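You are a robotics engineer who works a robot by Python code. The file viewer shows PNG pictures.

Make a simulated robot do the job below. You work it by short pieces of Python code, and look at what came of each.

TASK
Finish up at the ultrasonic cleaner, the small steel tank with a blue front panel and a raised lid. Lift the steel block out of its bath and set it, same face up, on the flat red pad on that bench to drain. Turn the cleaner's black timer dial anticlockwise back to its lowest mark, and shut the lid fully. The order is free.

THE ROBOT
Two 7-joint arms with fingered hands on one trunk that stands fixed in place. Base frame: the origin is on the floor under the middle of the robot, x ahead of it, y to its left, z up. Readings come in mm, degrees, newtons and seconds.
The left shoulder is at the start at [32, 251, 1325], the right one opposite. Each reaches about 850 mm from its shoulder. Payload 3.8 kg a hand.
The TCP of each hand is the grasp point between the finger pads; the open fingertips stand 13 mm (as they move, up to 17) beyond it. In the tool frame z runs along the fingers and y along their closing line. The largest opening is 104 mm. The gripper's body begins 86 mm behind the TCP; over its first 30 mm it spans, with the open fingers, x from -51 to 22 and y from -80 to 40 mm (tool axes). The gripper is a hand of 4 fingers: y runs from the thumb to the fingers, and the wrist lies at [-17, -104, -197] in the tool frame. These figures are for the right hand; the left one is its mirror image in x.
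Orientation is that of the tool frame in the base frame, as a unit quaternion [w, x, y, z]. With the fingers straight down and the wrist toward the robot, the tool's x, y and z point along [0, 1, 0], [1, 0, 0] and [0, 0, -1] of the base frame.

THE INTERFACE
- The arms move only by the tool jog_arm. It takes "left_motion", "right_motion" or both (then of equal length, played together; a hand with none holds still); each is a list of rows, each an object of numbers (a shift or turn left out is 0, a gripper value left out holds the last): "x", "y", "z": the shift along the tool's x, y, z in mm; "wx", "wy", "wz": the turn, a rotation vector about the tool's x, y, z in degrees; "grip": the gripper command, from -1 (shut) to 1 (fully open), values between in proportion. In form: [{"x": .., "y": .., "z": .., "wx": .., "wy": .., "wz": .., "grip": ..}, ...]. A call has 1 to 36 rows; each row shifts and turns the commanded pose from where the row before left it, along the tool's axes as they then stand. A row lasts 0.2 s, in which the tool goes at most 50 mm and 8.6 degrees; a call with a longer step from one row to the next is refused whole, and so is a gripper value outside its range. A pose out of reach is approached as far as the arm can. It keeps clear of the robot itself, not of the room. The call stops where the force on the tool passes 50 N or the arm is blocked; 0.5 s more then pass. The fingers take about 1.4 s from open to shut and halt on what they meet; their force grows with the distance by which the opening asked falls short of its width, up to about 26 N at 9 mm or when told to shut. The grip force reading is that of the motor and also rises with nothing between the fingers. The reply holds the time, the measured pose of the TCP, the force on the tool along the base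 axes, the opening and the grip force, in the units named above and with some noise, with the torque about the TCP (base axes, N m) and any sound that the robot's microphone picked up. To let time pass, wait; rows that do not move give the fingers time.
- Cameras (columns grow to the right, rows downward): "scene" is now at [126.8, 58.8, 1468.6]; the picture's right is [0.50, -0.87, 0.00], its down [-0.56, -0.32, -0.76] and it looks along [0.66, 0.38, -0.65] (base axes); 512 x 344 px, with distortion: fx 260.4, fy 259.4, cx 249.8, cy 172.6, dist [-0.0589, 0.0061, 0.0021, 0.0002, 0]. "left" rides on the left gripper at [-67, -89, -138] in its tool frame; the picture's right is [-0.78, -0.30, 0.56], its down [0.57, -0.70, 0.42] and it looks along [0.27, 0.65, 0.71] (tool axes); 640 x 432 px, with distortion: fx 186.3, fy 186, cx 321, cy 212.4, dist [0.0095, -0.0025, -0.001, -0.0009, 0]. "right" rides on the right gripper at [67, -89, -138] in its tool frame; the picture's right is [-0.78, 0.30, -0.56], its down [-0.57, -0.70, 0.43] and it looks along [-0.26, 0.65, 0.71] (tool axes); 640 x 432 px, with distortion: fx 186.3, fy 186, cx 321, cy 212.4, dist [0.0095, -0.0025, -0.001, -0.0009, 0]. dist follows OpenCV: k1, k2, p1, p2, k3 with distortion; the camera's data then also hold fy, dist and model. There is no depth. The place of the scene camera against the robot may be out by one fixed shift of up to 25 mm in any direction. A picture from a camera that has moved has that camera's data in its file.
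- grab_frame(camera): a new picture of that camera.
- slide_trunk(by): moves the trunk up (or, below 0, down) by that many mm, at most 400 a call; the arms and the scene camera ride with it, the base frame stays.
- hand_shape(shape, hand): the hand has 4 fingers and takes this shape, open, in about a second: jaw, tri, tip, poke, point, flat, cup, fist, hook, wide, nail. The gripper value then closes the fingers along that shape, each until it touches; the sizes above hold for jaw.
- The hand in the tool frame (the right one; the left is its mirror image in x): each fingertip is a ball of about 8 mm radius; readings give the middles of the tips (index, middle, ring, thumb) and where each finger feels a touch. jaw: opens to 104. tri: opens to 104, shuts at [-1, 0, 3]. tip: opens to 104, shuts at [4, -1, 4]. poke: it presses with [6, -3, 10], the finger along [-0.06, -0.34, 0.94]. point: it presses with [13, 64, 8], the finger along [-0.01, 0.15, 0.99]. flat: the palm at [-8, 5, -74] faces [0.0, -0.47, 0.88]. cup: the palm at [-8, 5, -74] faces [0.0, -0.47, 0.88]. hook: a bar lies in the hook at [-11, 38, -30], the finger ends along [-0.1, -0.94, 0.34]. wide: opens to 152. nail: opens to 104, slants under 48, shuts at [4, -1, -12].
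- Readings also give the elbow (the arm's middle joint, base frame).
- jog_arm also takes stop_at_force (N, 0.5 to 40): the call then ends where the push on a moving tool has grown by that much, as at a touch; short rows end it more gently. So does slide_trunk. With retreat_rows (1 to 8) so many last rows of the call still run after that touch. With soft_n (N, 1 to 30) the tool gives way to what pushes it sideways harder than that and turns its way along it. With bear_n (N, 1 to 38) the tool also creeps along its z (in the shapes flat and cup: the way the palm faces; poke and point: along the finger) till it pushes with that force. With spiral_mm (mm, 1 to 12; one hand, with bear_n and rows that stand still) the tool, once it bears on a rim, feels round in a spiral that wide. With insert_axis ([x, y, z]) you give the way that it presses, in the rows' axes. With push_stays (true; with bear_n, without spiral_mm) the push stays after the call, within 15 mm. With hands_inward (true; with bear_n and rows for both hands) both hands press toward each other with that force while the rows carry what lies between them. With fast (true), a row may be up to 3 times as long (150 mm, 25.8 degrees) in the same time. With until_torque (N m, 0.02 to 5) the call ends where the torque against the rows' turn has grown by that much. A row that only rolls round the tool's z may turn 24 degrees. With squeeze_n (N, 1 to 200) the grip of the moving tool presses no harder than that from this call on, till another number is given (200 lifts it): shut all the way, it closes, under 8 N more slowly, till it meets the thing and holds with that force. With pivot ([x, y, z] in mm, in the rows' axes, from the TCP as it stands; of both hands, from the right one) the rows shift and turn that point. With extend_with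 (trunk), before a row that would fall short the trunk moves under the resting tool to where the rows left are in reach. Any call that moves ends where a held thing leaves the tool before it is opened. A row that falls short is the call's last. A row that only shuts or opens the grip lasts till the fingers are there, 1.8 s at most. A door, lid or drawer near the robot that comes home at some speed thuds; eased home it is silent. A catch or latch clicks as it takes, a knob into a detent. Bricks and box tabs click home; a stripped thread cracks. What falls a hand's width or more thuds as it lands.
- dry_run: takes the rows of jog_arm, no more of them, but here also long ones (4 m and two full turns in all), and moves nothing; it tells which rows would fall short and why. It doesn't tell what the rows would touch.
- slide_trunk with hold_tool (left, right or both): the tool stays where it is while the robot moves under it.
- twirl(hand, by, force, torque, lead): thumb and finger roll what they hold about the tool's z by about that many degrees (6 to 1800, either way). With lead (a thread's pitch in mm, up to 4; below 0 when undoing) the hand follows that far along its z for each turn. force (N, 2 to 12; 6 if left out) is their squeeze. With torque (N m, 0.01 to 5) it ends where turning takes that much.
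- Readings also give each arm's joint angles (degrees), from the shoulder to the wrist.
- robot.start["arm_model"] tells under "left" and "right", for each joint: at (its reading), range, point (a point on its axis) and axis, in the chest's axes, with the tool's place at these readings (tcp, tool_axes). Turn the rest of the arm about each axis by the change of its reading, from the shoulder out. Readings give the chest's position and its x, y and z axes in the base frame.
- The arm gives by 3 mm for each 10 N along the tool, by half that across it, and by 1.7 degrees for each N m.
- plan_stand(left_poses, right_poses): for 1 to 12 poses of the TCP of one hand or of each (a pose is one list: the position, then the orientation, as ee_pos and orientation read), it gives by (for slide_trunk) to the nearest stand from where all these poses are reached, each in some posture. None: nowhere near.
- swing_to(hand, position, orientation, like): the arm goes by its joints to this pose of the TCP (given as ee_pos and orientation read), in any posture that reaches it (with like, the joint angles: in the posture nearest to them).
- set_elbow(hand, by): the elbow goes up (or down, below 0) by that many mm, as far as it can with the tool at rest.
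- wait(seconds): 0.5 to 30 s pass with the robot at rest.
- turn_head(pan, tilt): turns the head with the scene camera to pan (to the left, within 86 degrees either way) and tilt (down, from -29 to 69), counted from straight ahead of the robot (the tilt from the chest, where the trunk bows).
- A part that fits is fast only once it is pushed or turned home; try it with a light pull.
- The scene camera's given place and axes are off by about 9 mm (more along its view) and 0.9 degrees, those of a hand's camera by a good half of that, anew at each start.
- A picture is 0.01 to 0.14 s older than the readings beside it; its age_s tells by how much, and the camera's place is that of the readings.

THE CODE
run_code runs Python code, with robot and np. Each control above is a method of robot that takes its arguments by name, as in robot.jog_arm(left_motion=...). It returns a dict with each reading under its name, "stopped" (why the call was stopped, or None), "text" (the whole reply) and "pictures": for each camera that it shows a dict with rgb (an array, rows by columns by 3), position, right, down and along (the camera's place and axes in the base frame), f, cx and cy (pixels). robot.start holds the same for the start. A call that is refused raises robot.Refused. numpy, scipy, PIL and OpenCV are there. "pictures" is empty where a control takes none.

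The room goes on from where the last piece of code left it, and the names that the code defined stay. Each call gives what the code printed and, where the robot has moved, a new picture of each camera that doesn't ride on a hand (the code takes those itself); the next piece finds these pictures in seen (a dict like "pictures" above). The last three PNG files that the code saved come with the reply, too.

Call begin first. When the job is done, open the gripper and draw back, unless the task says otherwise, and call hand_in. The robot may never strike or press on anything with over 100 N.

Request:
begin()

```text
The code runs in /workdir/runs/start0.
t: 0.0
left_ee_pos: [372.2, 468.3, 1324.4]
left_orientation: [0.0, 0.706, 0.708, -0.001]
left_ft_force: [-0.7, 0.2, 0.1]
left_moment: [0.02, 0.0, 0.0]
left_width: 103.7
left_grip_force: 0.1
left_shape: jaw
left_fingertips: [[-12.4, 59.3, 3.0], [11.2, 59.8, 3.5], [35.2, 60.0, -0.5], [-0.6, -59.7, 1.1]]
left_joint angles: [14.0, 86.7, 30.5, 114.8, 89.7, -96.4, 23.2]
left_elbow: [57.6, 572.6, 1325.8]
right_ee_pos: [431.1, 3.4, 1366.7]
right_orientation: [0.0, 0.707, 0.707, -0.001]
right_ft_force: [-0.2, -0.2, 0.4]
right_moment: [0.02, -0.01, 0.0]
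right_width: 103.5
right_grip_force: 0.1
right_shape: jaw
right_fingertips: [[12.0, 58.3, 3.1], [-10.9, 60.1, 4.0], [-35.0, 59.0, -0.2], [-0.3, -59.9, 0.7]]
right_joint angles: [117.7, 13.7, -74.4, 99.5, -98.8, 104.3, -96.7]
right_elbow: [319.3, -299.6, 1471.9]
trunk travel left (down, up): [-475.0, 281.0]
chest position: [15.0, 2.0, 1324.5]
chest axes: [[0.9995, -0.0003, -0.0331], [0.0002, 1.0, -0.0015], [0.0331, 0.0015, 0.9995]]
head pan, tilt: [29.9, 40.4]
at 0 s; pictures: scene
```

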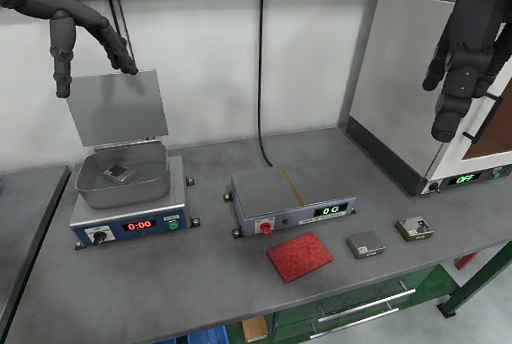

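```python
from PIL import Image
import numpy as np, cv2
print(robot.start.keys())
def show(p,name,scale=2,crop=None):
    im=Image.fromarray(p['rgb'])
    if crop: im=im.crop(crop)
    im=im.resize((int(im.width*scale),int(im.height*scale)),Image.LANCZOS)
    im.save(name)
P={}
for c in ['scene','left','right']:
    r=robot.grab_frame(camera=c)
    print(r.keys())
    P[c]=r['pictures'][c]
    print({k:v for k,v in P[c].items() if k!='rgb'})
show(P['scene'],'s.png',3);show(P['left'],'l.png');show(P['right'],'r.png')
print(robot.start['arm_model'])
```

```text
dict_keys(['stopped', 'text', 't', 'left_ee_pos', 'left_orientation', 'left_ft_force', 'left_moment', 'left_width', 'left_grip_force', 'left_shape', 'left_fingertips', 'left_joint angles', 'left_elbow', 'right_ee_pos', 'right_orientation', 'right_ft_force', 'right_moment', 'right_width', 'right_grip_force', 'right_shape', 'right_fingertips', 'right_joint angles', 'right_elbow', 'trunk travel left (down, up)', 'chest position', 'chest axes', 'head pan, tilt', 'pictures', 'arm_model'])
dict_keys(['stopped', 'text', 'taken', 'pictures'])
{'position': array([ 126.8,   58.8, 1468.6]), 'right': array([ 4.979e-01, -8.672e-01,  1.000e-04]), 'down': array([-0.5636, -0.3237, -0.76  ]), 'along': array([ 0.6592,  0.3784, -0.6499]), 'f': 260.4, 'cx': 249.8, 'cy': 172.6, 'fy': 259.4, 'dist': array([-0.0589,  0.0061,  0.0021,  0.0002,  0.    ]), 'model': 'radial', 'age_s': 0.047}
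dict_keys(['stopped', 'text', 'taken', 'pictures'])
{'position': array([ 283.6,  403. , 1463.7]), 'right': array([-0.2971, -0.7758, -0.5566]), 'down': array([-0.7018,  0.5727, -0.4235]), 'along': array([ 0.6474,  0.2648, -0.7147]), 'f': 186.3, 'cx': 321.0, 'cy': 212.4, 'fy': 186.0, 'dist': array([ 0.0095, -0.0025, -0.001 , -0.0009,  0.    ]), 'model': 'radial', 'age_s': 0.045}
dict_keys(['stopped', 'text', 'taken', 'pictures'])
{'position': array([ 342.9,   68.6, 1504. ]), 'right': array([ 0.2958, -0.7756,  0.5577]), 'down': array([-0.7003, -0.5731, -0.4256]), 'along': array([ 0.6497, -0.2646, -0.7126]), 'f': 186.3, 'cx': 321.0, 'cy': 212.4, 'fy': 186.0, 'dist': array([ 0.0095, -0.0025, -0.001 , -0.0009,  0.    ]), 'model': 'radial', 'age_s': 0.025}
{'left': {'at': [14.03, 86.72, 30.52, 114.81, 89.66, -96.4, 23.23], 'range': [[-66.0, 170.0], [-23.0, 147.0], [-147.0, 147.0], [2.0, 144.0], [-164.0, 164.0], [-115.0, 115.0], [-172.0, 172.0]], 'point': [[16.8, 179.6, 1.0], [16.8, 248.7, 1.1], [18.2, 345.2, -4.1], [42.4, 571.4, 4.5], [112.5, 561.1, 74.7], [241.9, 481.5, 208.3], [276.5, 481.5, 165.5]], 'axis': [[0.0, -1.0, -0.0015], [0.9696, -0.0003, 0.2448], [-0.0139, -0.9984, 0.0539], [0.7029, -0.0482, -0.7097], [-0.6397, 0.3934, -0.6603], [-0.3068, -0.9184, -0.25], [-0.629, -0.0015, 0.7774]], 'slides': [False, False, False, False, False, False, False], 'tcp': [353.1, 465.0, 15.4], 'tool_axes': [[0.0002, 1.0, 0.0021], [0.9994, -0.0003, 0.0345], [0.0345, 0.0021, -0.9994]]}, 'right': {'at': [117.72, 13.65, -74.43, 99.54, -98.79, 104.32, -96.65], 'range': [[-66.0, 170.0], [-23.0, 147.0], [-147.0, 147.0], [2.0, 144.0], [-164.0, 164.0], [-115.0, 115.0], [-172.0, 172.0]], 'point': [[16.9, -183.6, 0.5], [16.9, -252.6, 0.4], [100.0, -275.5, 44.3], [296.1, -301.2, 156.9], [315.0, -212.0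, 197.0], [301.3, -17.3, 250.7], [335.9, -17.2, 207.9]], 'axis': [[0.0, -1.0, -0.0015], [0.4673, 0.0013, -0.8841], [0.8592, -0.2366, 0.4537], [-0.5061, -0.2621, 0.8217], [-0.0679, 0.9619, 0.265], [-0.7723, 0.1174, -0.6243], [0.6287, 0.0015, -0.7776]], 'slides': [False, False, False, False, False, False, False], 'tcp': [412.4, -0.1, 57.8], 'tool_axes': [[0.0003, 1.0, 0.0021], [0.9994, -0.0004, 0.0342], [0.0342, 0.0021, -0.9994]]}}
at 0 s; pictures: s.png, l.png, r.png
```

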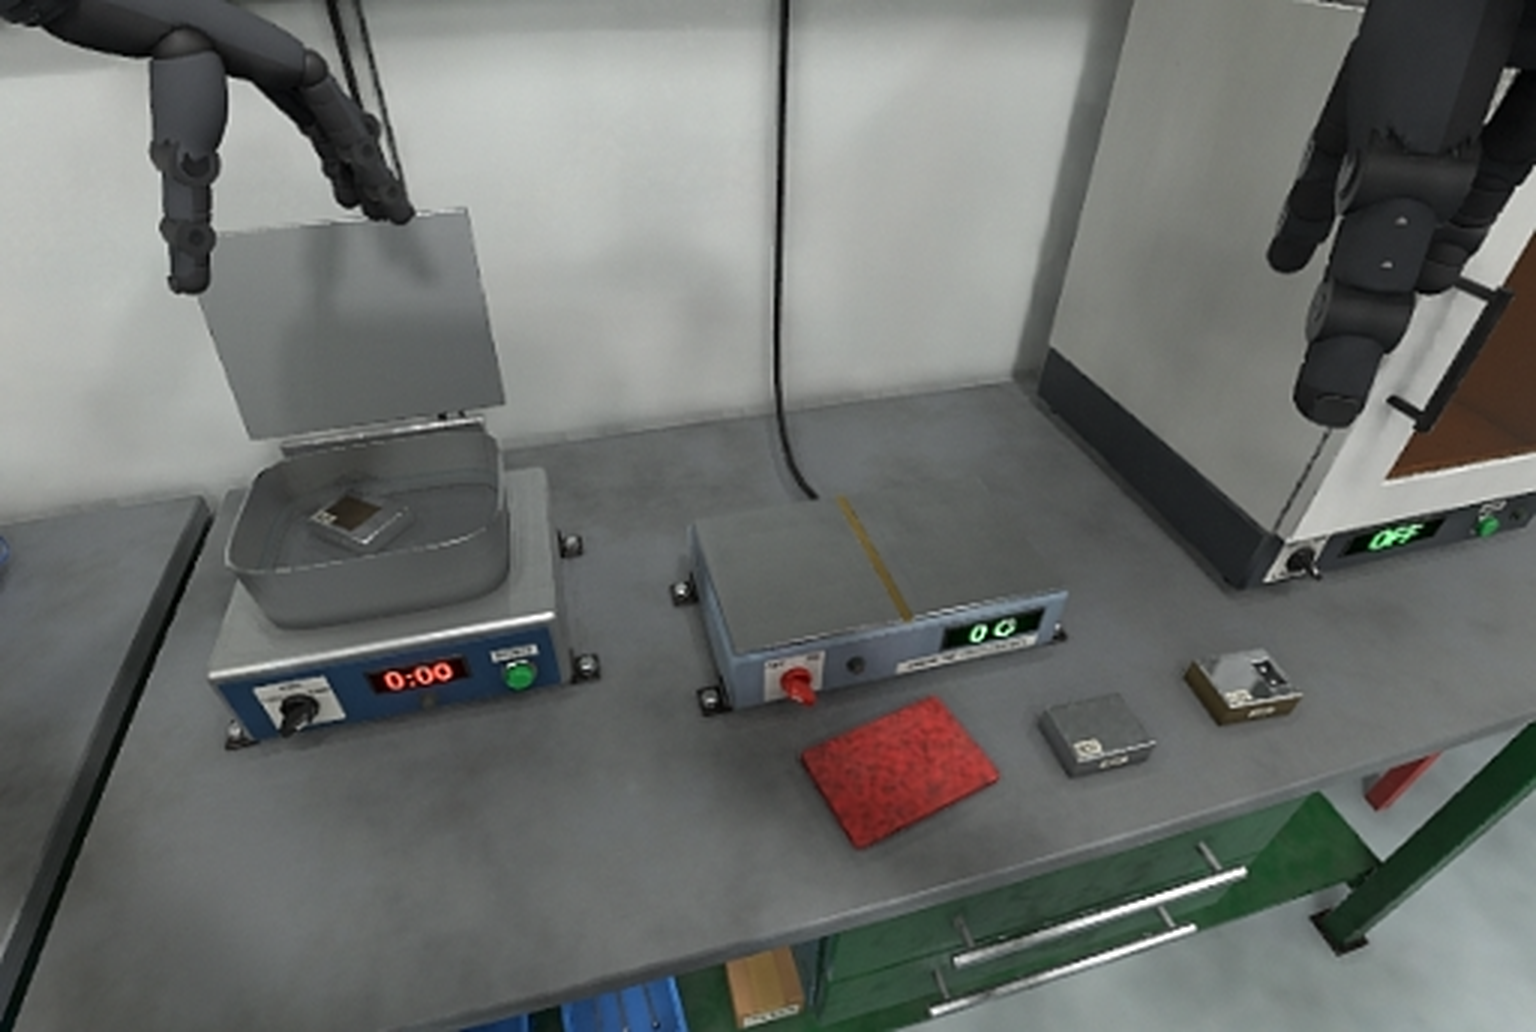

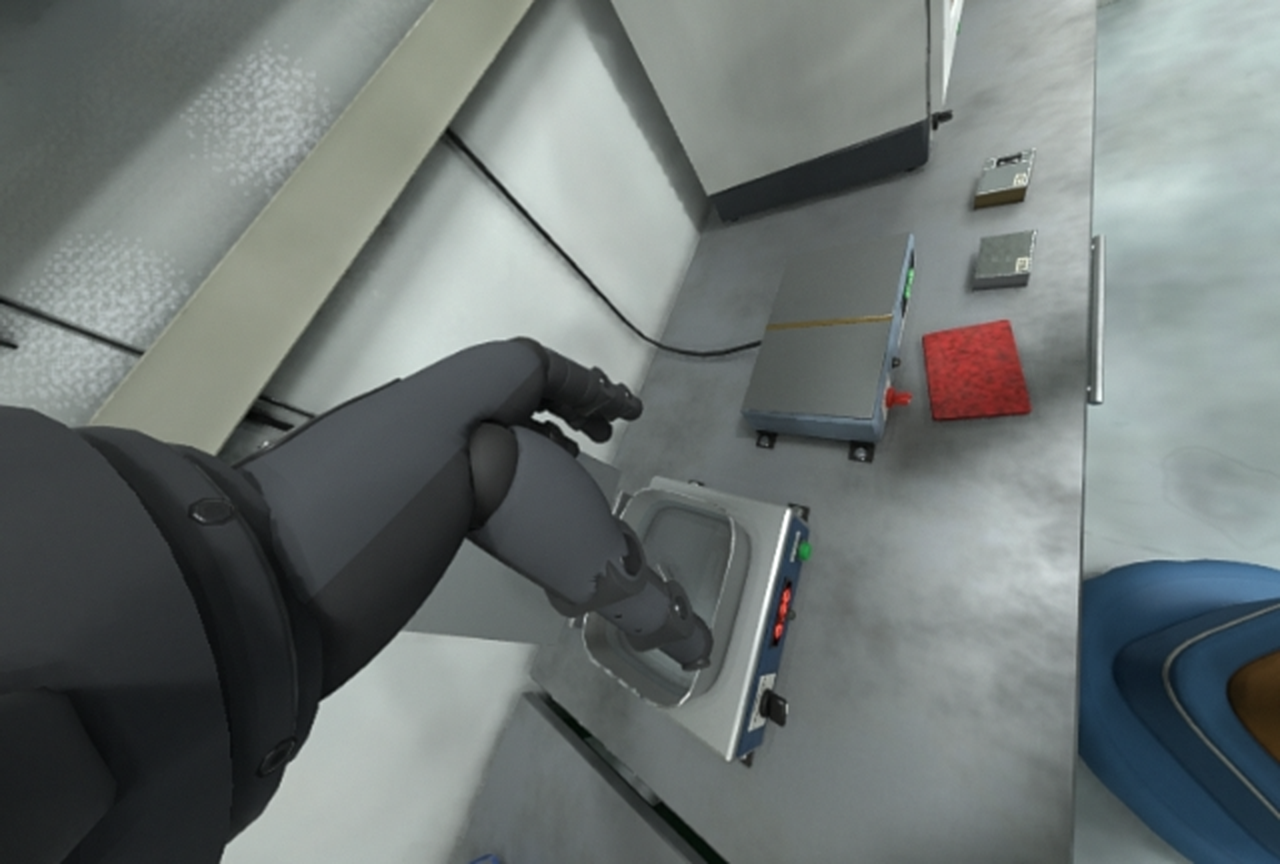

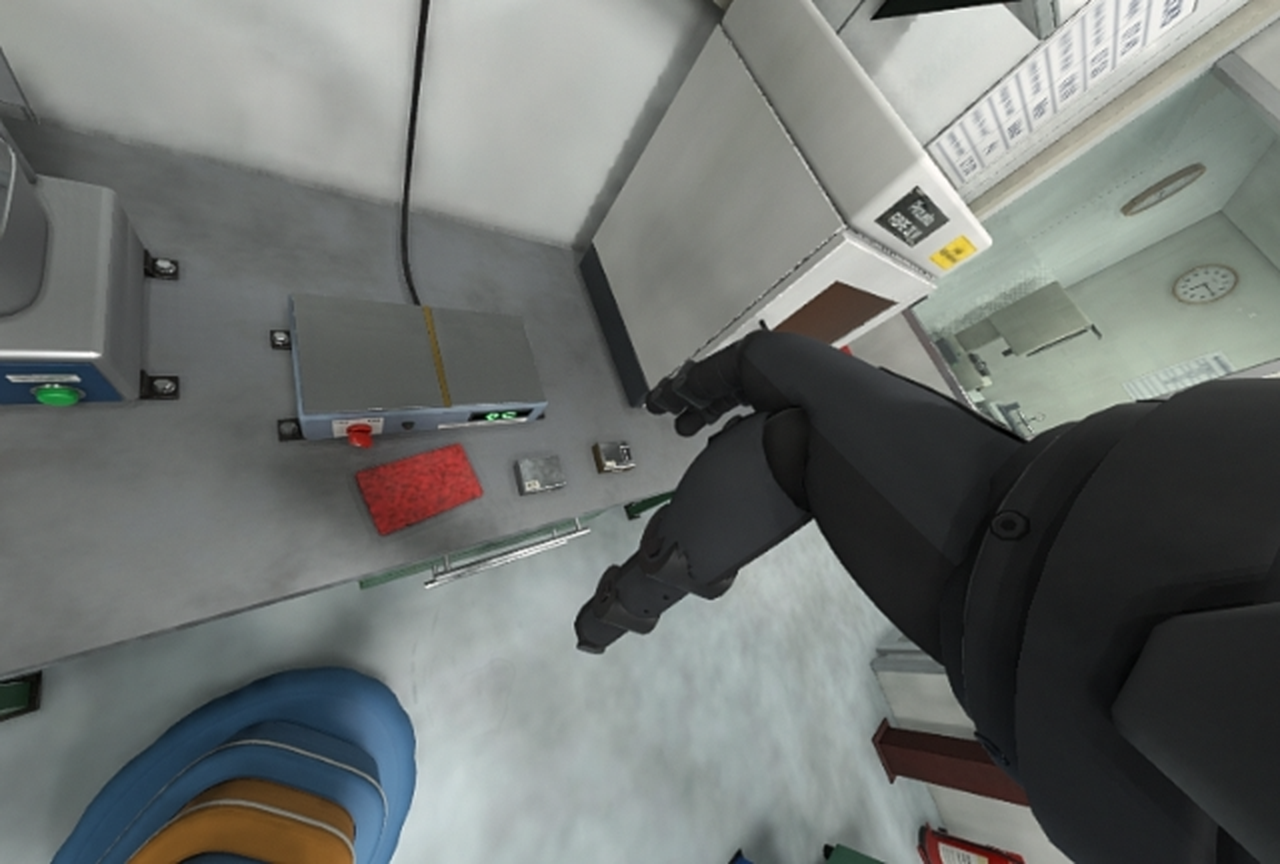

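```python
from scipy.spatial.transform import Rotation as Rot
np.set_printoptions(precision=1,suppress=True,linewidth=160)
def Kmat(p): return np.array([[p['f'],0,p['cx']],[0,p['fy'],p['cy']],[0,0,1.]])
def ray(p,u,v):
    n=cv2.undistortPoints(np.array([[[u,v]]],float),Kmat(p),np.array(p['dist'],float))[0,0]
    d=n[0]*p['right']+n[1]*p['down']+p['along']
    return np.array(p['position'],float),d/np.linalg.norm(d)
def proj(p,X):
    X=np.atleast_2d(np.array(X,float))-p['position']
    c=np.stack([X@p['right'],X@p['down'],X@p['along']],1)
    uv,_=cv2.projectPoints(c,np.zeros(3),np.zeros(3),Kmat(p),np.array(p['dist'],float))
    return uv[:,0]
def tri(obs):
    A=np.zeros((3,3));b=np.zeros(3);R=[]
    for p,u,v in obs:
        o,d=ray(p,u,v);M=np.eye(3)-np.outer(d,d);A+=M;b+=M@o;R.append((o,M))
    X=np.linalg.solve(A,b)
    return X,np.array([np.linalg.norm(M@(X-o)) for o,M in R])
def onz(p,u,v,z):
    o,d=ray(p,u,v);return o+d*(z-o[2])/d[2]
def s(p,u,v,k,off=(0,0)): return (p,off[0]+(u+.5)/k-.5,off[1]+(v+.5)/k-.5)
S,L,R_=P['scene'],P['left'],P['right']
pts={'pad1':[(802,757),(931,420),(357,474)],'pad2':[(935,697),(923,337),(460,444)],'pad3':[(998,775),(1008,320),(483,492)],'pad4':[(860,848),(1030,412),(383,535)],
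'green':[(520,675),(805,551),(58,395)],'dial':[(298,712),(775,708),None],'cornerFR':[(553,613),(791,506),(97,355)],'cornerFL':[(209,676),(729,758),None],
'footFR':[(587,665),(800,511),(166,386)],'lidTR':[(466,209),None,None],'lidBR':[(504,404),(617,470),(37,118)],'cornerBR':[(545,468),(655,477),(108,187)]}
for k,v in pts.items():
    obs=[s(p,*q,kk) for p,q,kk in zip([S,L,R_],v,[3,2,2]) if q]
    if len(obs)>1: print(k,*tri(obs))
show(S,'s.png',6,(50,50,220,260))
```

```text
pad1 [524.3 215.2 816.1] [14.9  6.6 10.5]
pad2 [649.2 128.4 822.5] [14.1  5.8 11.2]
pad3 [591.9  46.3 827.4] [15.5  7.  12.4]
pad4 [465.5 129.  820.9] [14.7  6.5 11. ]
green [433.5 473.5 872. ] [14.5  6.1 10.7]
dial [281.5 598.1 904.4] [7.1 7.1]
cornerFR [472.1 449.9 938.1] [15.8  7.2  9.5]
cornerFL [255.8 661.5 941.6] [8.4 8.4]
footFR [501.1 451.3 830.1] [16.4  6.6 12.9]
lidBR [ 632.3  643.1 1014.2] [14.6 10.   8.4]
cornerBR [648.4 624.2 926.7] [10.8  5.4  8.2]
at 0 s; pictures: s.png
```

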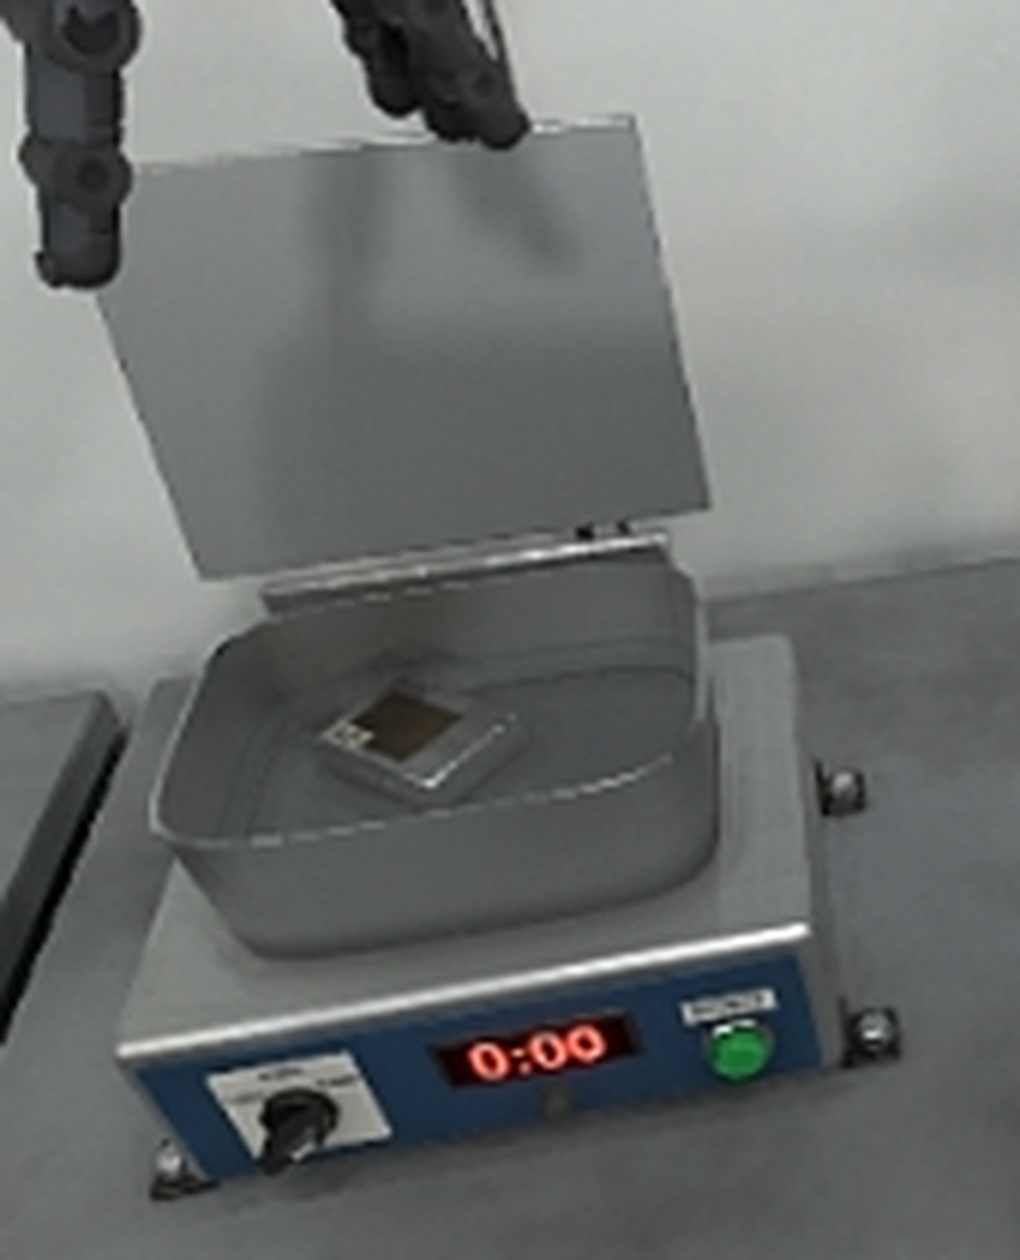

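```python
r=robot.turn_head(pan=55,tilt=15)
print(r['text'])
p=robot.grab_frame(camera='scene')['pictures']['scene']; S1=p; show(p,'a.png',2.5)
r=robot.turn_head(pan=58,tilt=42)
p=robot.grab_frame(camera='scene')['pictures']['scene']; S2=p; show(p,'b.png',3)
print(p['position'])
```

```text
t: 1.3
left_ee_pos: [372.1, 468.6, 1324.3]
left_orientation: [0.0, 0.706, 0.708, -0.001]
left_ft_force: [-0.8, 0.5, 0.2]
left_moment: [-0.01, -0.02, 0.02]
left_width: 103.7
left_grip_force: 0.0
left_shape: jaw
left_fingertips: [[-12.4, 59.3, 3.0], [11.2, 59.8, 3.5], [35.2, 60.0, -0.5], [-0.6, -59.7, 1.1]]
left_joint angles: [14.0, 86.7, 30.5, 114.7, 89.7, -96.4, 23.2]
left_elbow: [57.6, 572.6, 1325.8]
right_ee_pos: [431.0, 3.6, 1366.4]
right_orientation: [0.0, 0.707, 0.707, -0.001]
right_ft_force: [0.5, 0.5, 0.3]
right_moment: [0.01, -0.02, 0.0]
right_width: 103.5
right_grip_force: 0.0
right_shape: jaw
right_fingertips: [[12.0, 58.3, 3.1], [-10.9, 60.1, 4.0], [-35.0, 59.0, -0.2], [-0.3, -59.9, 0.7]]
right_joint angles: [117.7, 13.6, -74.5, 99.5, -98.8, 104.4, -96.7]
right_elbow: [319.3, -299.6, 1471.9]
trunk travel left (down, up): [-475.0, 281.0]
chest position: [15.0, 2.0, 1324.5]
chest axes: [[0.9995, 0.0, -0.0331], [0.0, 1.0, -0.0015], [0.0331, 0.0015, 0.9995]]
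head pan, tilt: [54.9, 15.0]
[  87.4   97.2 1465.7]
at 3 s; pictures: scene, a.png, b.png
```

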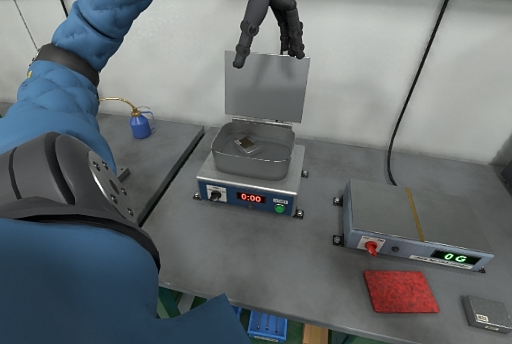

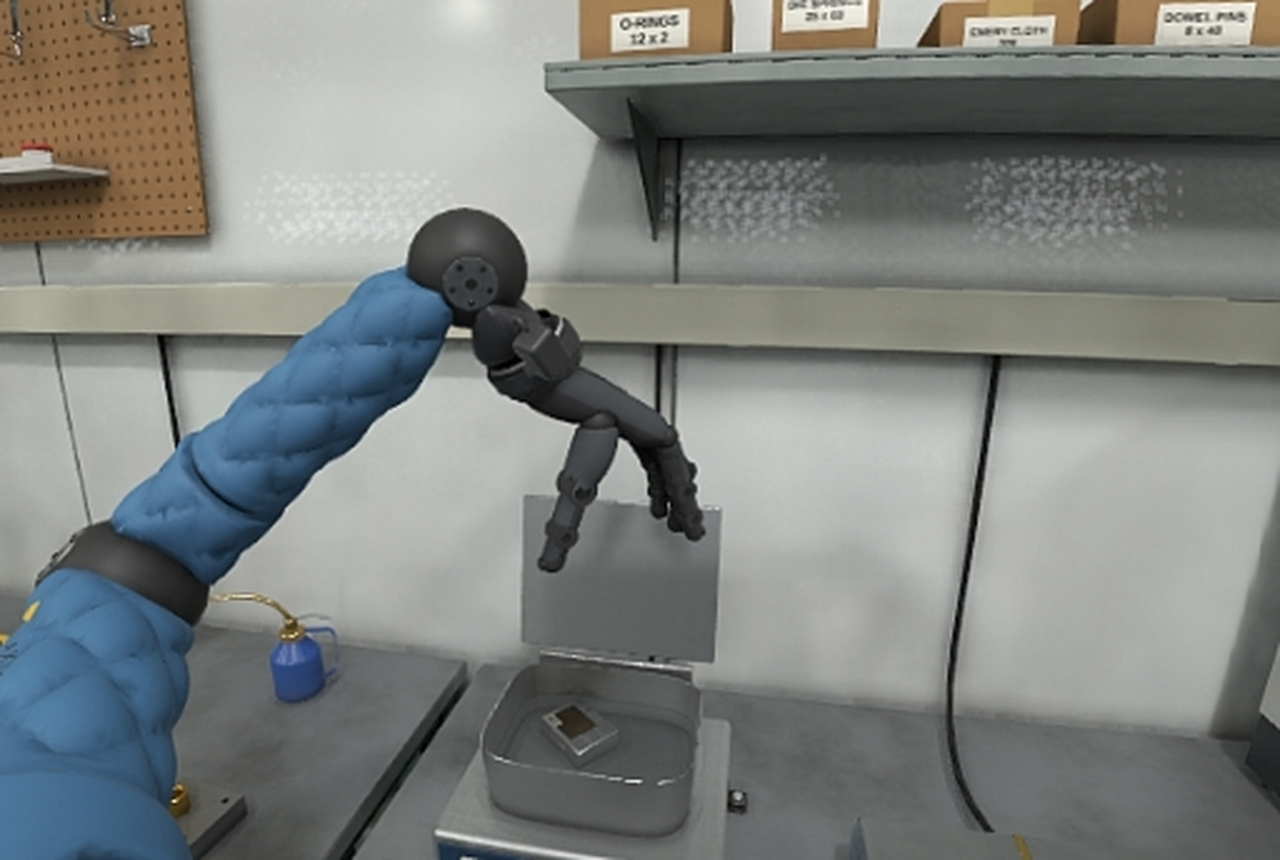

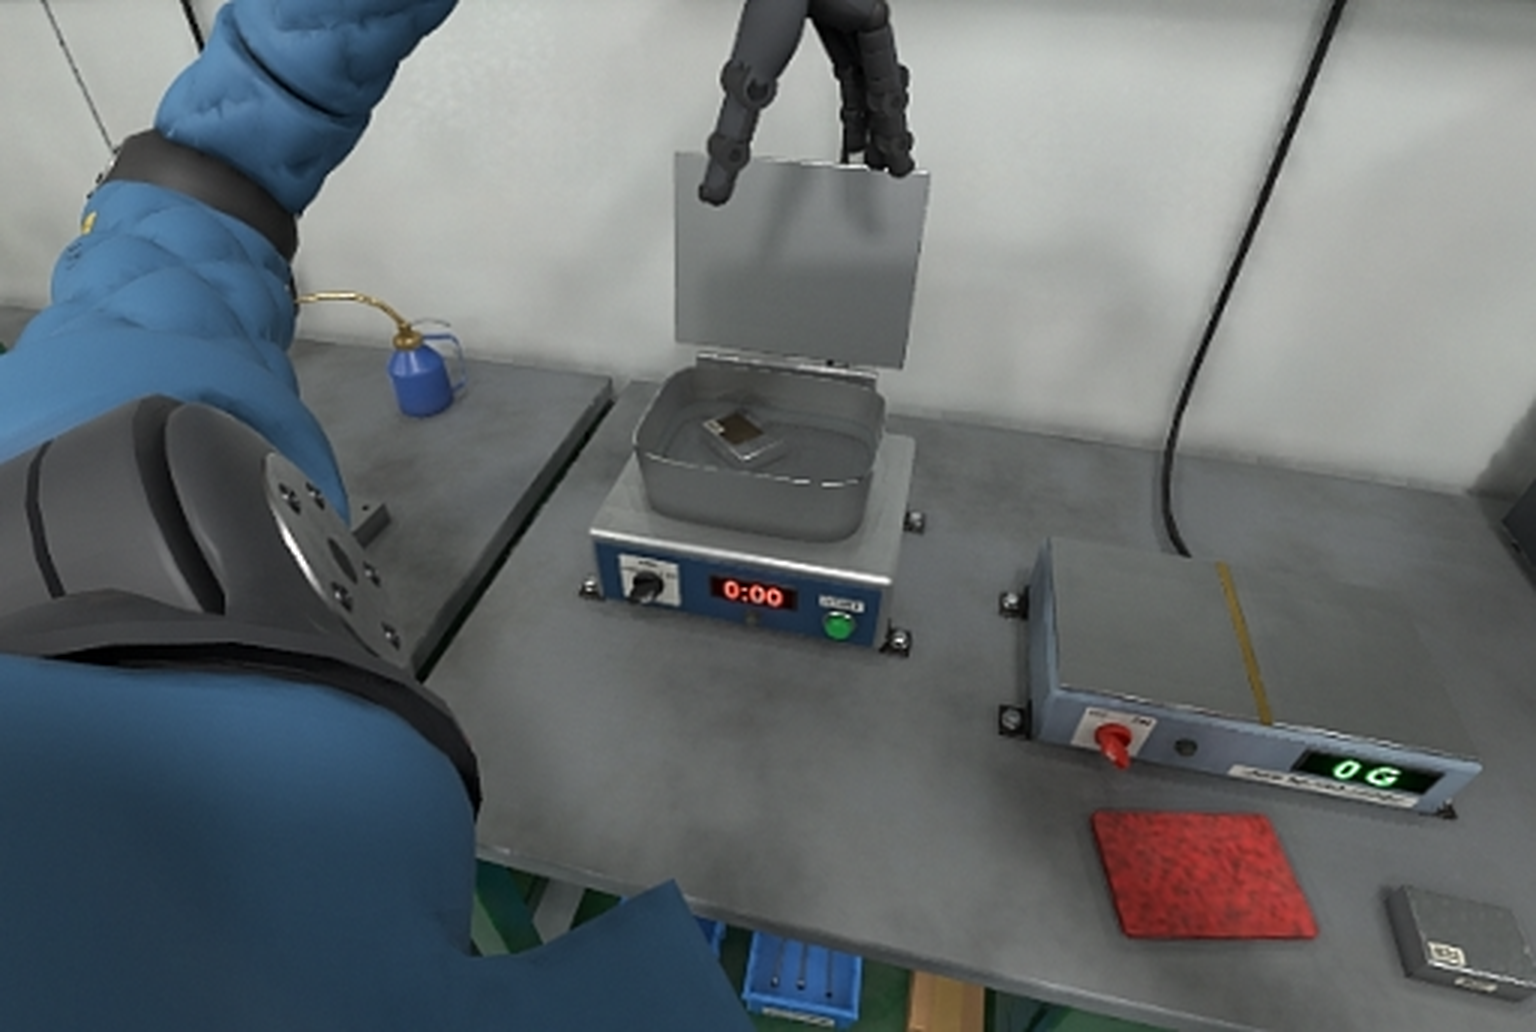

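```python
state={}
def upd(r):
    for k,v in r.items():
        if k.startswith('left_') or k.startswith('right_') or k in('t','chest position','chest axes','trunk travel left (down, up)'): state[k]=v
    return r
def q2R(q): return Rot.from_quat([q[1],q[2],q[3],q[0]]).as_matrix()
def R2q(R):
    q=Rot.from_matrix(R).as_quat(); return [float(q[3]),float(q[0]),float(q[1]),float(q[2])]
def pose(h='left'): return np.array(state[h+'_ee_pos'],float),q2R(state[h+'_orientation'])
RD=np.array([[0,1,0],[1,0,0],[0,0,-1.]]).T
def Rz(a): return Rot.from_euler('z',a,degrees=True).as_matrix()
def Rx(a): return Rot.from_euler('x',a,degrees=True).as_matrix()
def Ry(a): return Rot.from_euler('y',a,degrees=True).as_matrix()
def Rt(yaw,pitch=0,roll=0):
    # pitch>0: fingers swing forward (toward heading); roll about tool z
    return Rz(yaw)@Ry(-pitch)@RD@Rz(roll)
def mkrows(p0,R0,wps,step=30,astep=6,grip=None):
    rows=[];p,R=p0.copy(),R0.copy()
    for p1,R1 in wps:
        p1=np.array(p1,float); R1=R if R1 is None else R1
        rv=Rot.from_matrix(R.T@R1).as_rotvec()
        n=int(max(1,np.ceil(np.linalg.norm(p1-p)/step),np.ceil(np.degrees(np.linalg.norm(rv))/astep)))
        d=(p1-p)/n;dr=rv/n
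        for i in range(n):
            t=R.T@d;w=np.degrees(dr)
            row=dict(x=float(t[0]),y=float(t[1]),z=float(t[2]),wx=float(w[0]),wy=float(w[1]),wz=float(w[2]))
            if grip is not None: row['grip']=grip
            rows.append(row);R=R@Rot.from_rotvec(dr).as_matrix()
        p=p1
    return rows
def brief(r,h='left'):
    p,R=pose(h)
    print('t',r.get('t'),'stopped',r.get('stopped'),'| pos',p,'q',state[h+'_orientation'],'F',state[h+'_ft_force'],'M',state[h+'_moment'],'w',state[h+'_width'],'gf',state[h+'_grip_force'],'\n   J',state[h+'_joint angles'],'elbow',state[h+'_elbow'])
    extra=[l for l in r['text'].split('\n') if not(l.startswith('left_') or l.startswith('right_') or l.startswith('t:') or l.startswith('chest') or l.startswith('head') or l.startswith('trunk')) or 'touch' in l]
    if extra: print('   ',extra)
def go(wps,h='left',step=30,astep=6,grip=None,**kw):
    p,R=pose(h);rows=mkrows(p,R,wps,step,astep,grip)
    for i in range(0,len(rows),36):
        r=upd(robot.jog_arm(**{h+'_motion':rows[i:i+36]},**kw))
        if r['stopped']: break
    brief(r,h);return r
def dry(wps,h='left',start=None):
    p,R=pose(h);rows=mkrows(p,R,wps,120,25)
    r=robot.dry_run(**{h+'_motion':rows});print(len(rows),r['text']);return r
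def snap(c='left'): return robot.grab_frame(camera=c)['pictures'][c]
upd(robot.wait(seconds=0.5))
dry([((290,620,1250),Rt(45))])
```

```text
2 every row is in reach
left fingertips at the last pose, as now bent (base frame): [[338.0, 653.0, 1249.0], [323.0, 670.0, 1248.0], [306.0, 687.0, 1252.0], [246.0, 577.0, 1251.0]]
at 3 s; pictures: scene
```

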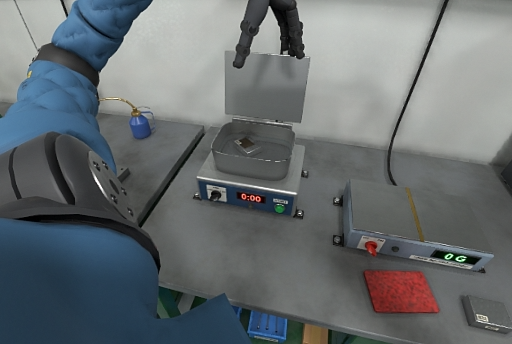

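```python
go([((290,620,1250),Rt(45))])
V={}
V[1]=snap();show(V[1],'a.png',2)
go([((290,650,1120),Rt(45))])
V[2]=snap();show(V[2],'b.png',2)
```

```text
t 5.9 stopped None | pos [ 289.5  621.3 1252.6] q [0.0, 0.383, 0.924, 0.001] F [0.1, 0.1, 0.2] M [0.03, 0.01, -0.02] w 103.8 gf 0.0 
   J [-18.7, 66.2, 68.0, 118.1, 56.2, -112.2, 34.2] elbow [3.8, 557.5, 1225.3]
    ["left joints allow a turn about the tool's z of: [110.0, -30.0]"]
t 7.3 stopped None | pos [ 288.9  651.1 1118.5] q [0.0, 0.383, 0.924, 0.0] F [0.9, 0.2, -0.8] M [0.03, -0.01, 0.0] w 103.8 gf 0.0 
   J [-28.3, 51.8, 61.0, 116.6, 46.6, -91.9, 29.1] elbow [-47.5, 520.9, 1163.3]
    ["left joints allow a turn about the tool's z of: [190.0, -70.0]"]
at 7 s; pictures: scene, a.png, b.png
```

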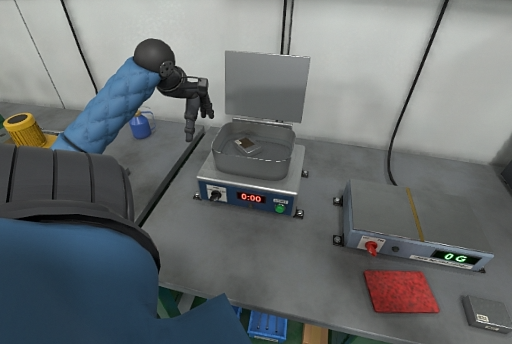

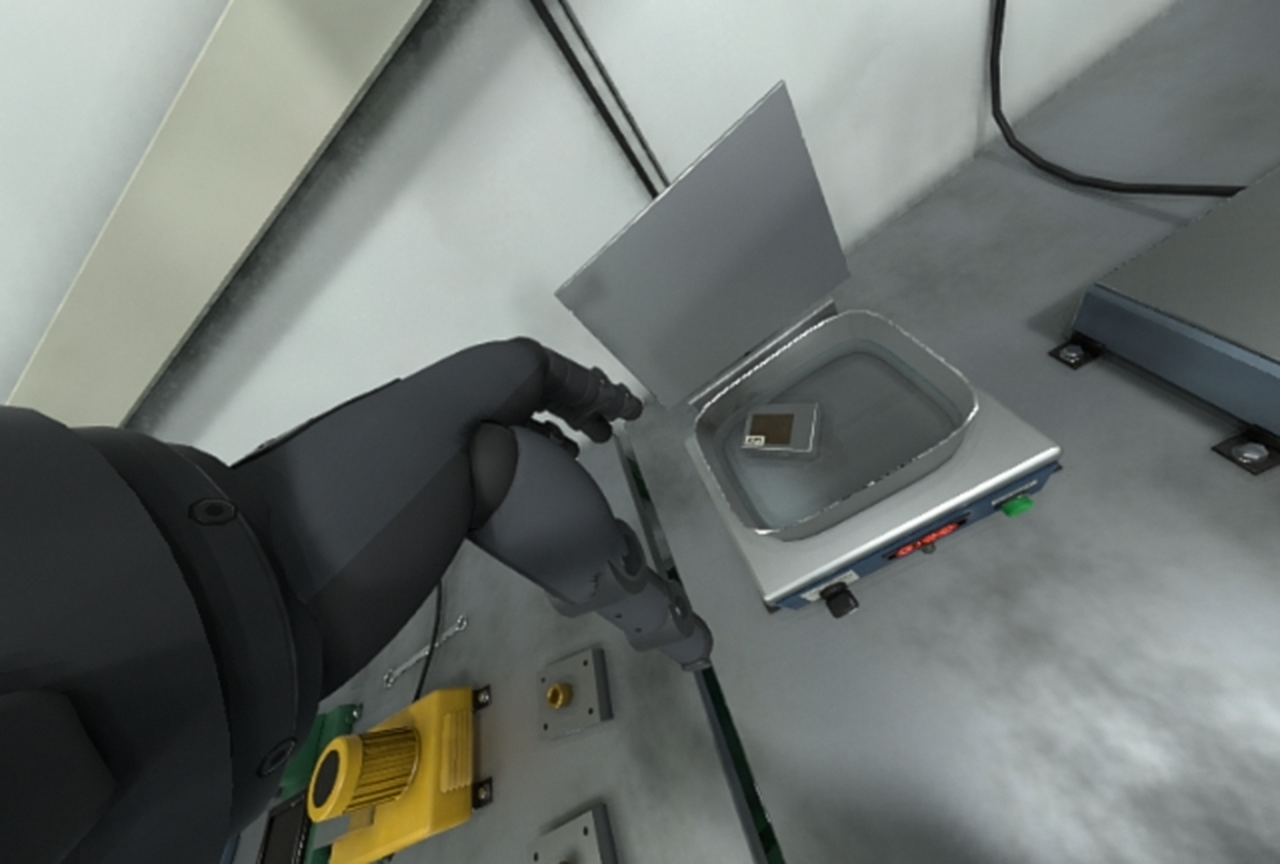

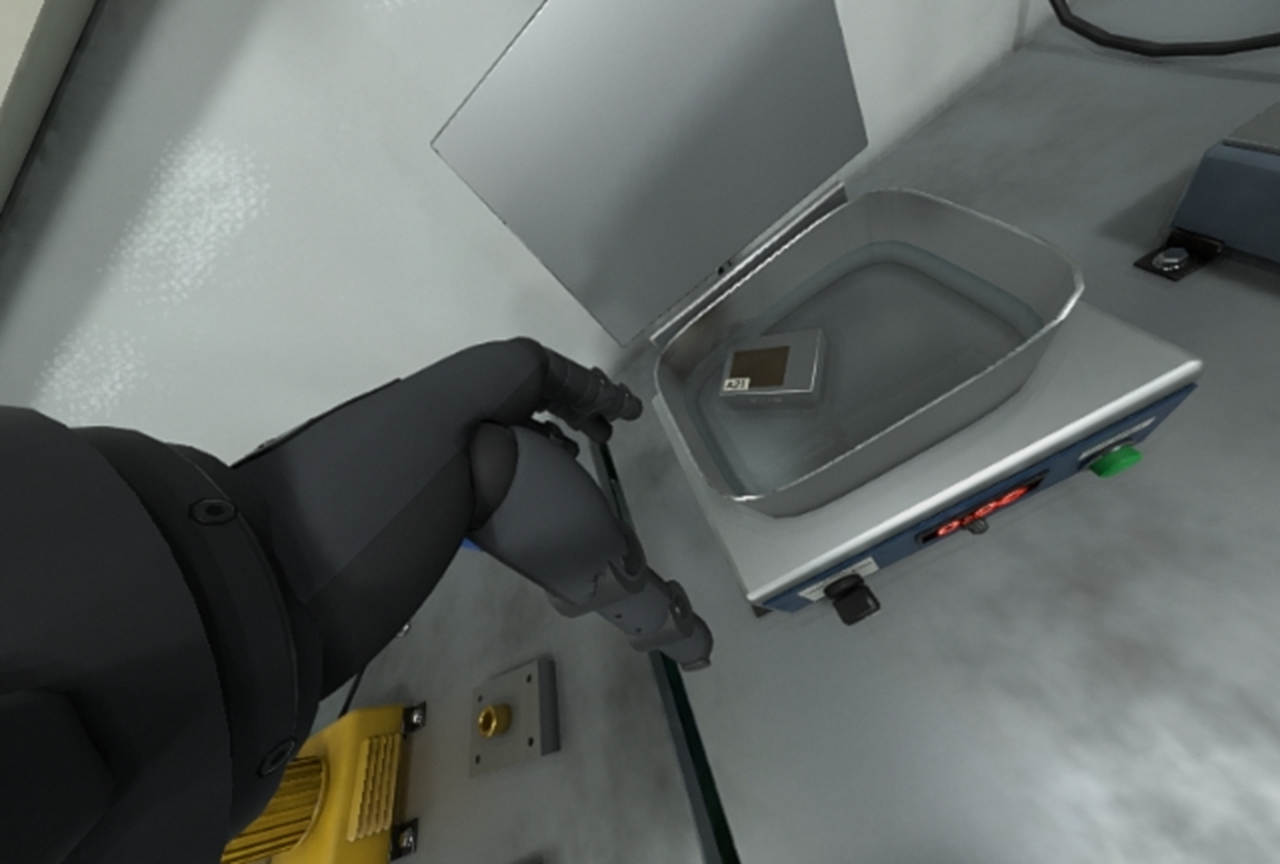

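```python
go([((400,490,1120),Rt(45))])
V[3]=snap();show(V[3],'a.png',2)
go([((350,580,1090),Rt(45))])
V[4]=snap();show(V[4],'b.png',2)
```

```text
t 9.2 stopped None | pos [ 400.7  487.9 1122.9] q [0.001, 0.382, 0.924, 0.001] F [-0.5, -1.0, 0.2] M [-0.01, -0.03, 0.01] w 103.8 gf 0.3 
   J [-7.9, 83.7, 12.4, 127.1, 50.0, -89.1, 79.0] elbow [53.0, 572.5, 1291.6]
    ["left joints allow a turn about the tool's z of: [230.0, -130.0]"]
t 10.5 stopped None | pos [ 349.3  578.5 1089.2] q [-0.001, 0.384, 0.923, -0.001] F [0.8, 0.4, -0.6] M [-0.01, 0.04, 0.0] w 103.8 gf 0.0 
   J [-24.9, 58.9, 41.6, 122.0, 41.4, -89.7, 48.8] elbow [-17.3, 536.4, 1180.3]
    ["left joints allow a turn about the tool's z of: [210.0, -50.0]"]
at 10 s; pictures: scene, a.png, b.png
```

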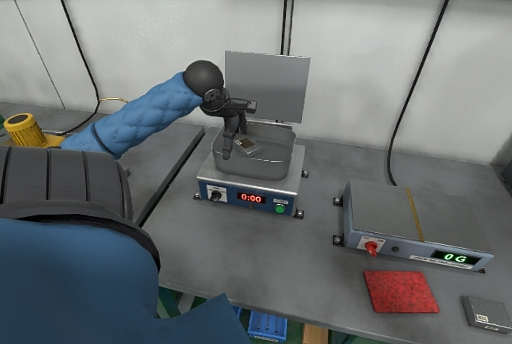

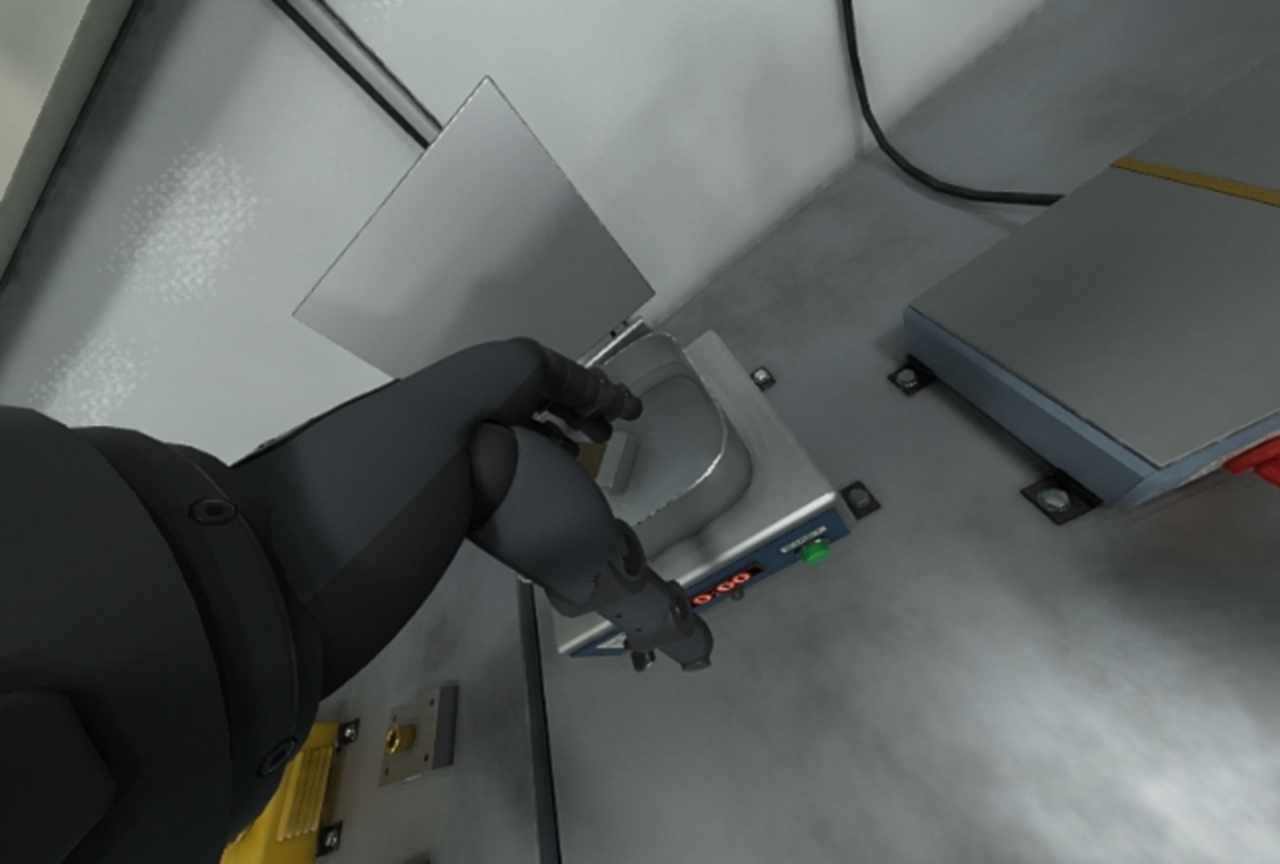

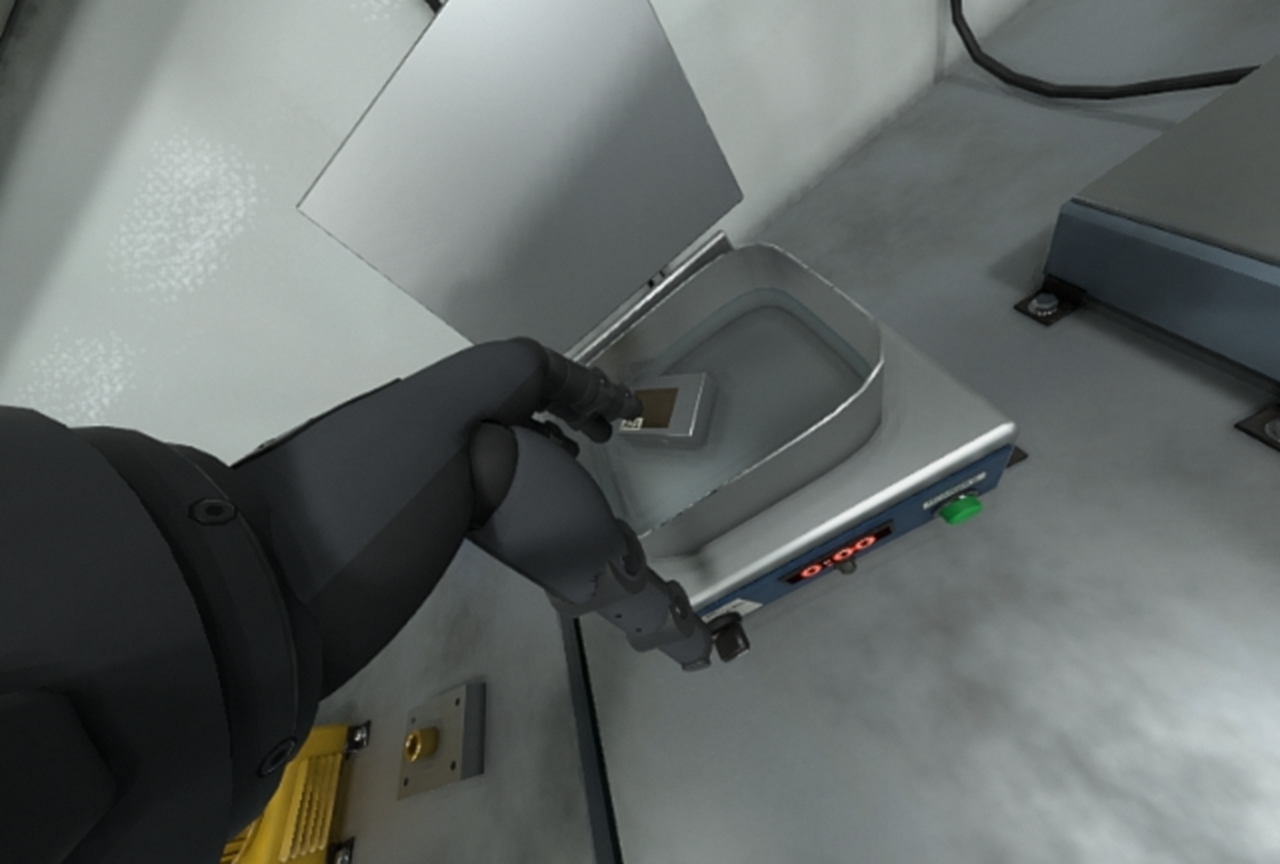

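```python
from PIL import ImageDraw
def zoom(p,c,half,k=8,marks=None,gain=1.0,grid=10):
    x0,y0=int(c[0]-half),int(c[1]-half)
    a=np.clip(p['rgb'].astype(float)*gain,0,255).astype(np.uint8)
    im=Image.fromarray(a).crop((x0,y0,x0+2*half,y0+2*half)).resize((2*half*k,2*half*k),Image.BICUBIC)
    d=ImageDraw.Draw(im)
    for x in range((x0//grid+1)*grid,x0+2*half,grid):
        X=(x-x0+.5)*k;d.line([(X,0),(X,8)],fill=(255,255,0));d.text((X+2,8),str(x),fill=(255,255,0))
    for y in range((y0//grid+1)*grid,y0+2*half,grid):
        Y=(y-y0+.5)*k;d.line([(0,Y),(8,Y)],fill=(255,255,0));d.text((10,Y-5),str(y),fill=(255,255,0))
    if marks is not None:
        for u,v in proj(p,marks):
            X,Y=(u-x0+.5)*k,(v-y0+.5)*k;d.ellipse([X-2,Y-2,X+2,Y+2],fill=(255,0,0))
    print('zoom origin',x0,y0,'k',k)
    return im
def mont(ims,name,cols=2):
    w,h=ims[0].size;rows=(len(ims)+cols-1)//cols
    M=Image.new('RGB',(w*cols,h*rows))
    for i,im in enumerate(ims): M.paste(im,((i%cols)*w,(i//cols)*h))
    M.save(name)
mont([zoom(V[1],(390,215),35,gain=1.5),zoom(V[2],(386,185),35,gain=1.5),zoom(V[3],(305,230),35,gain=1.5),zoom(V[4],(333,205),35,gain=1.5)],'a.png')
```

```text
zoom origin 355 180 k 8
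zoom origin 351 150 k 8
zoom origin 270 195 k 8
zoom origin 298 170 k 8
at 10 s; pictures: a.png
```

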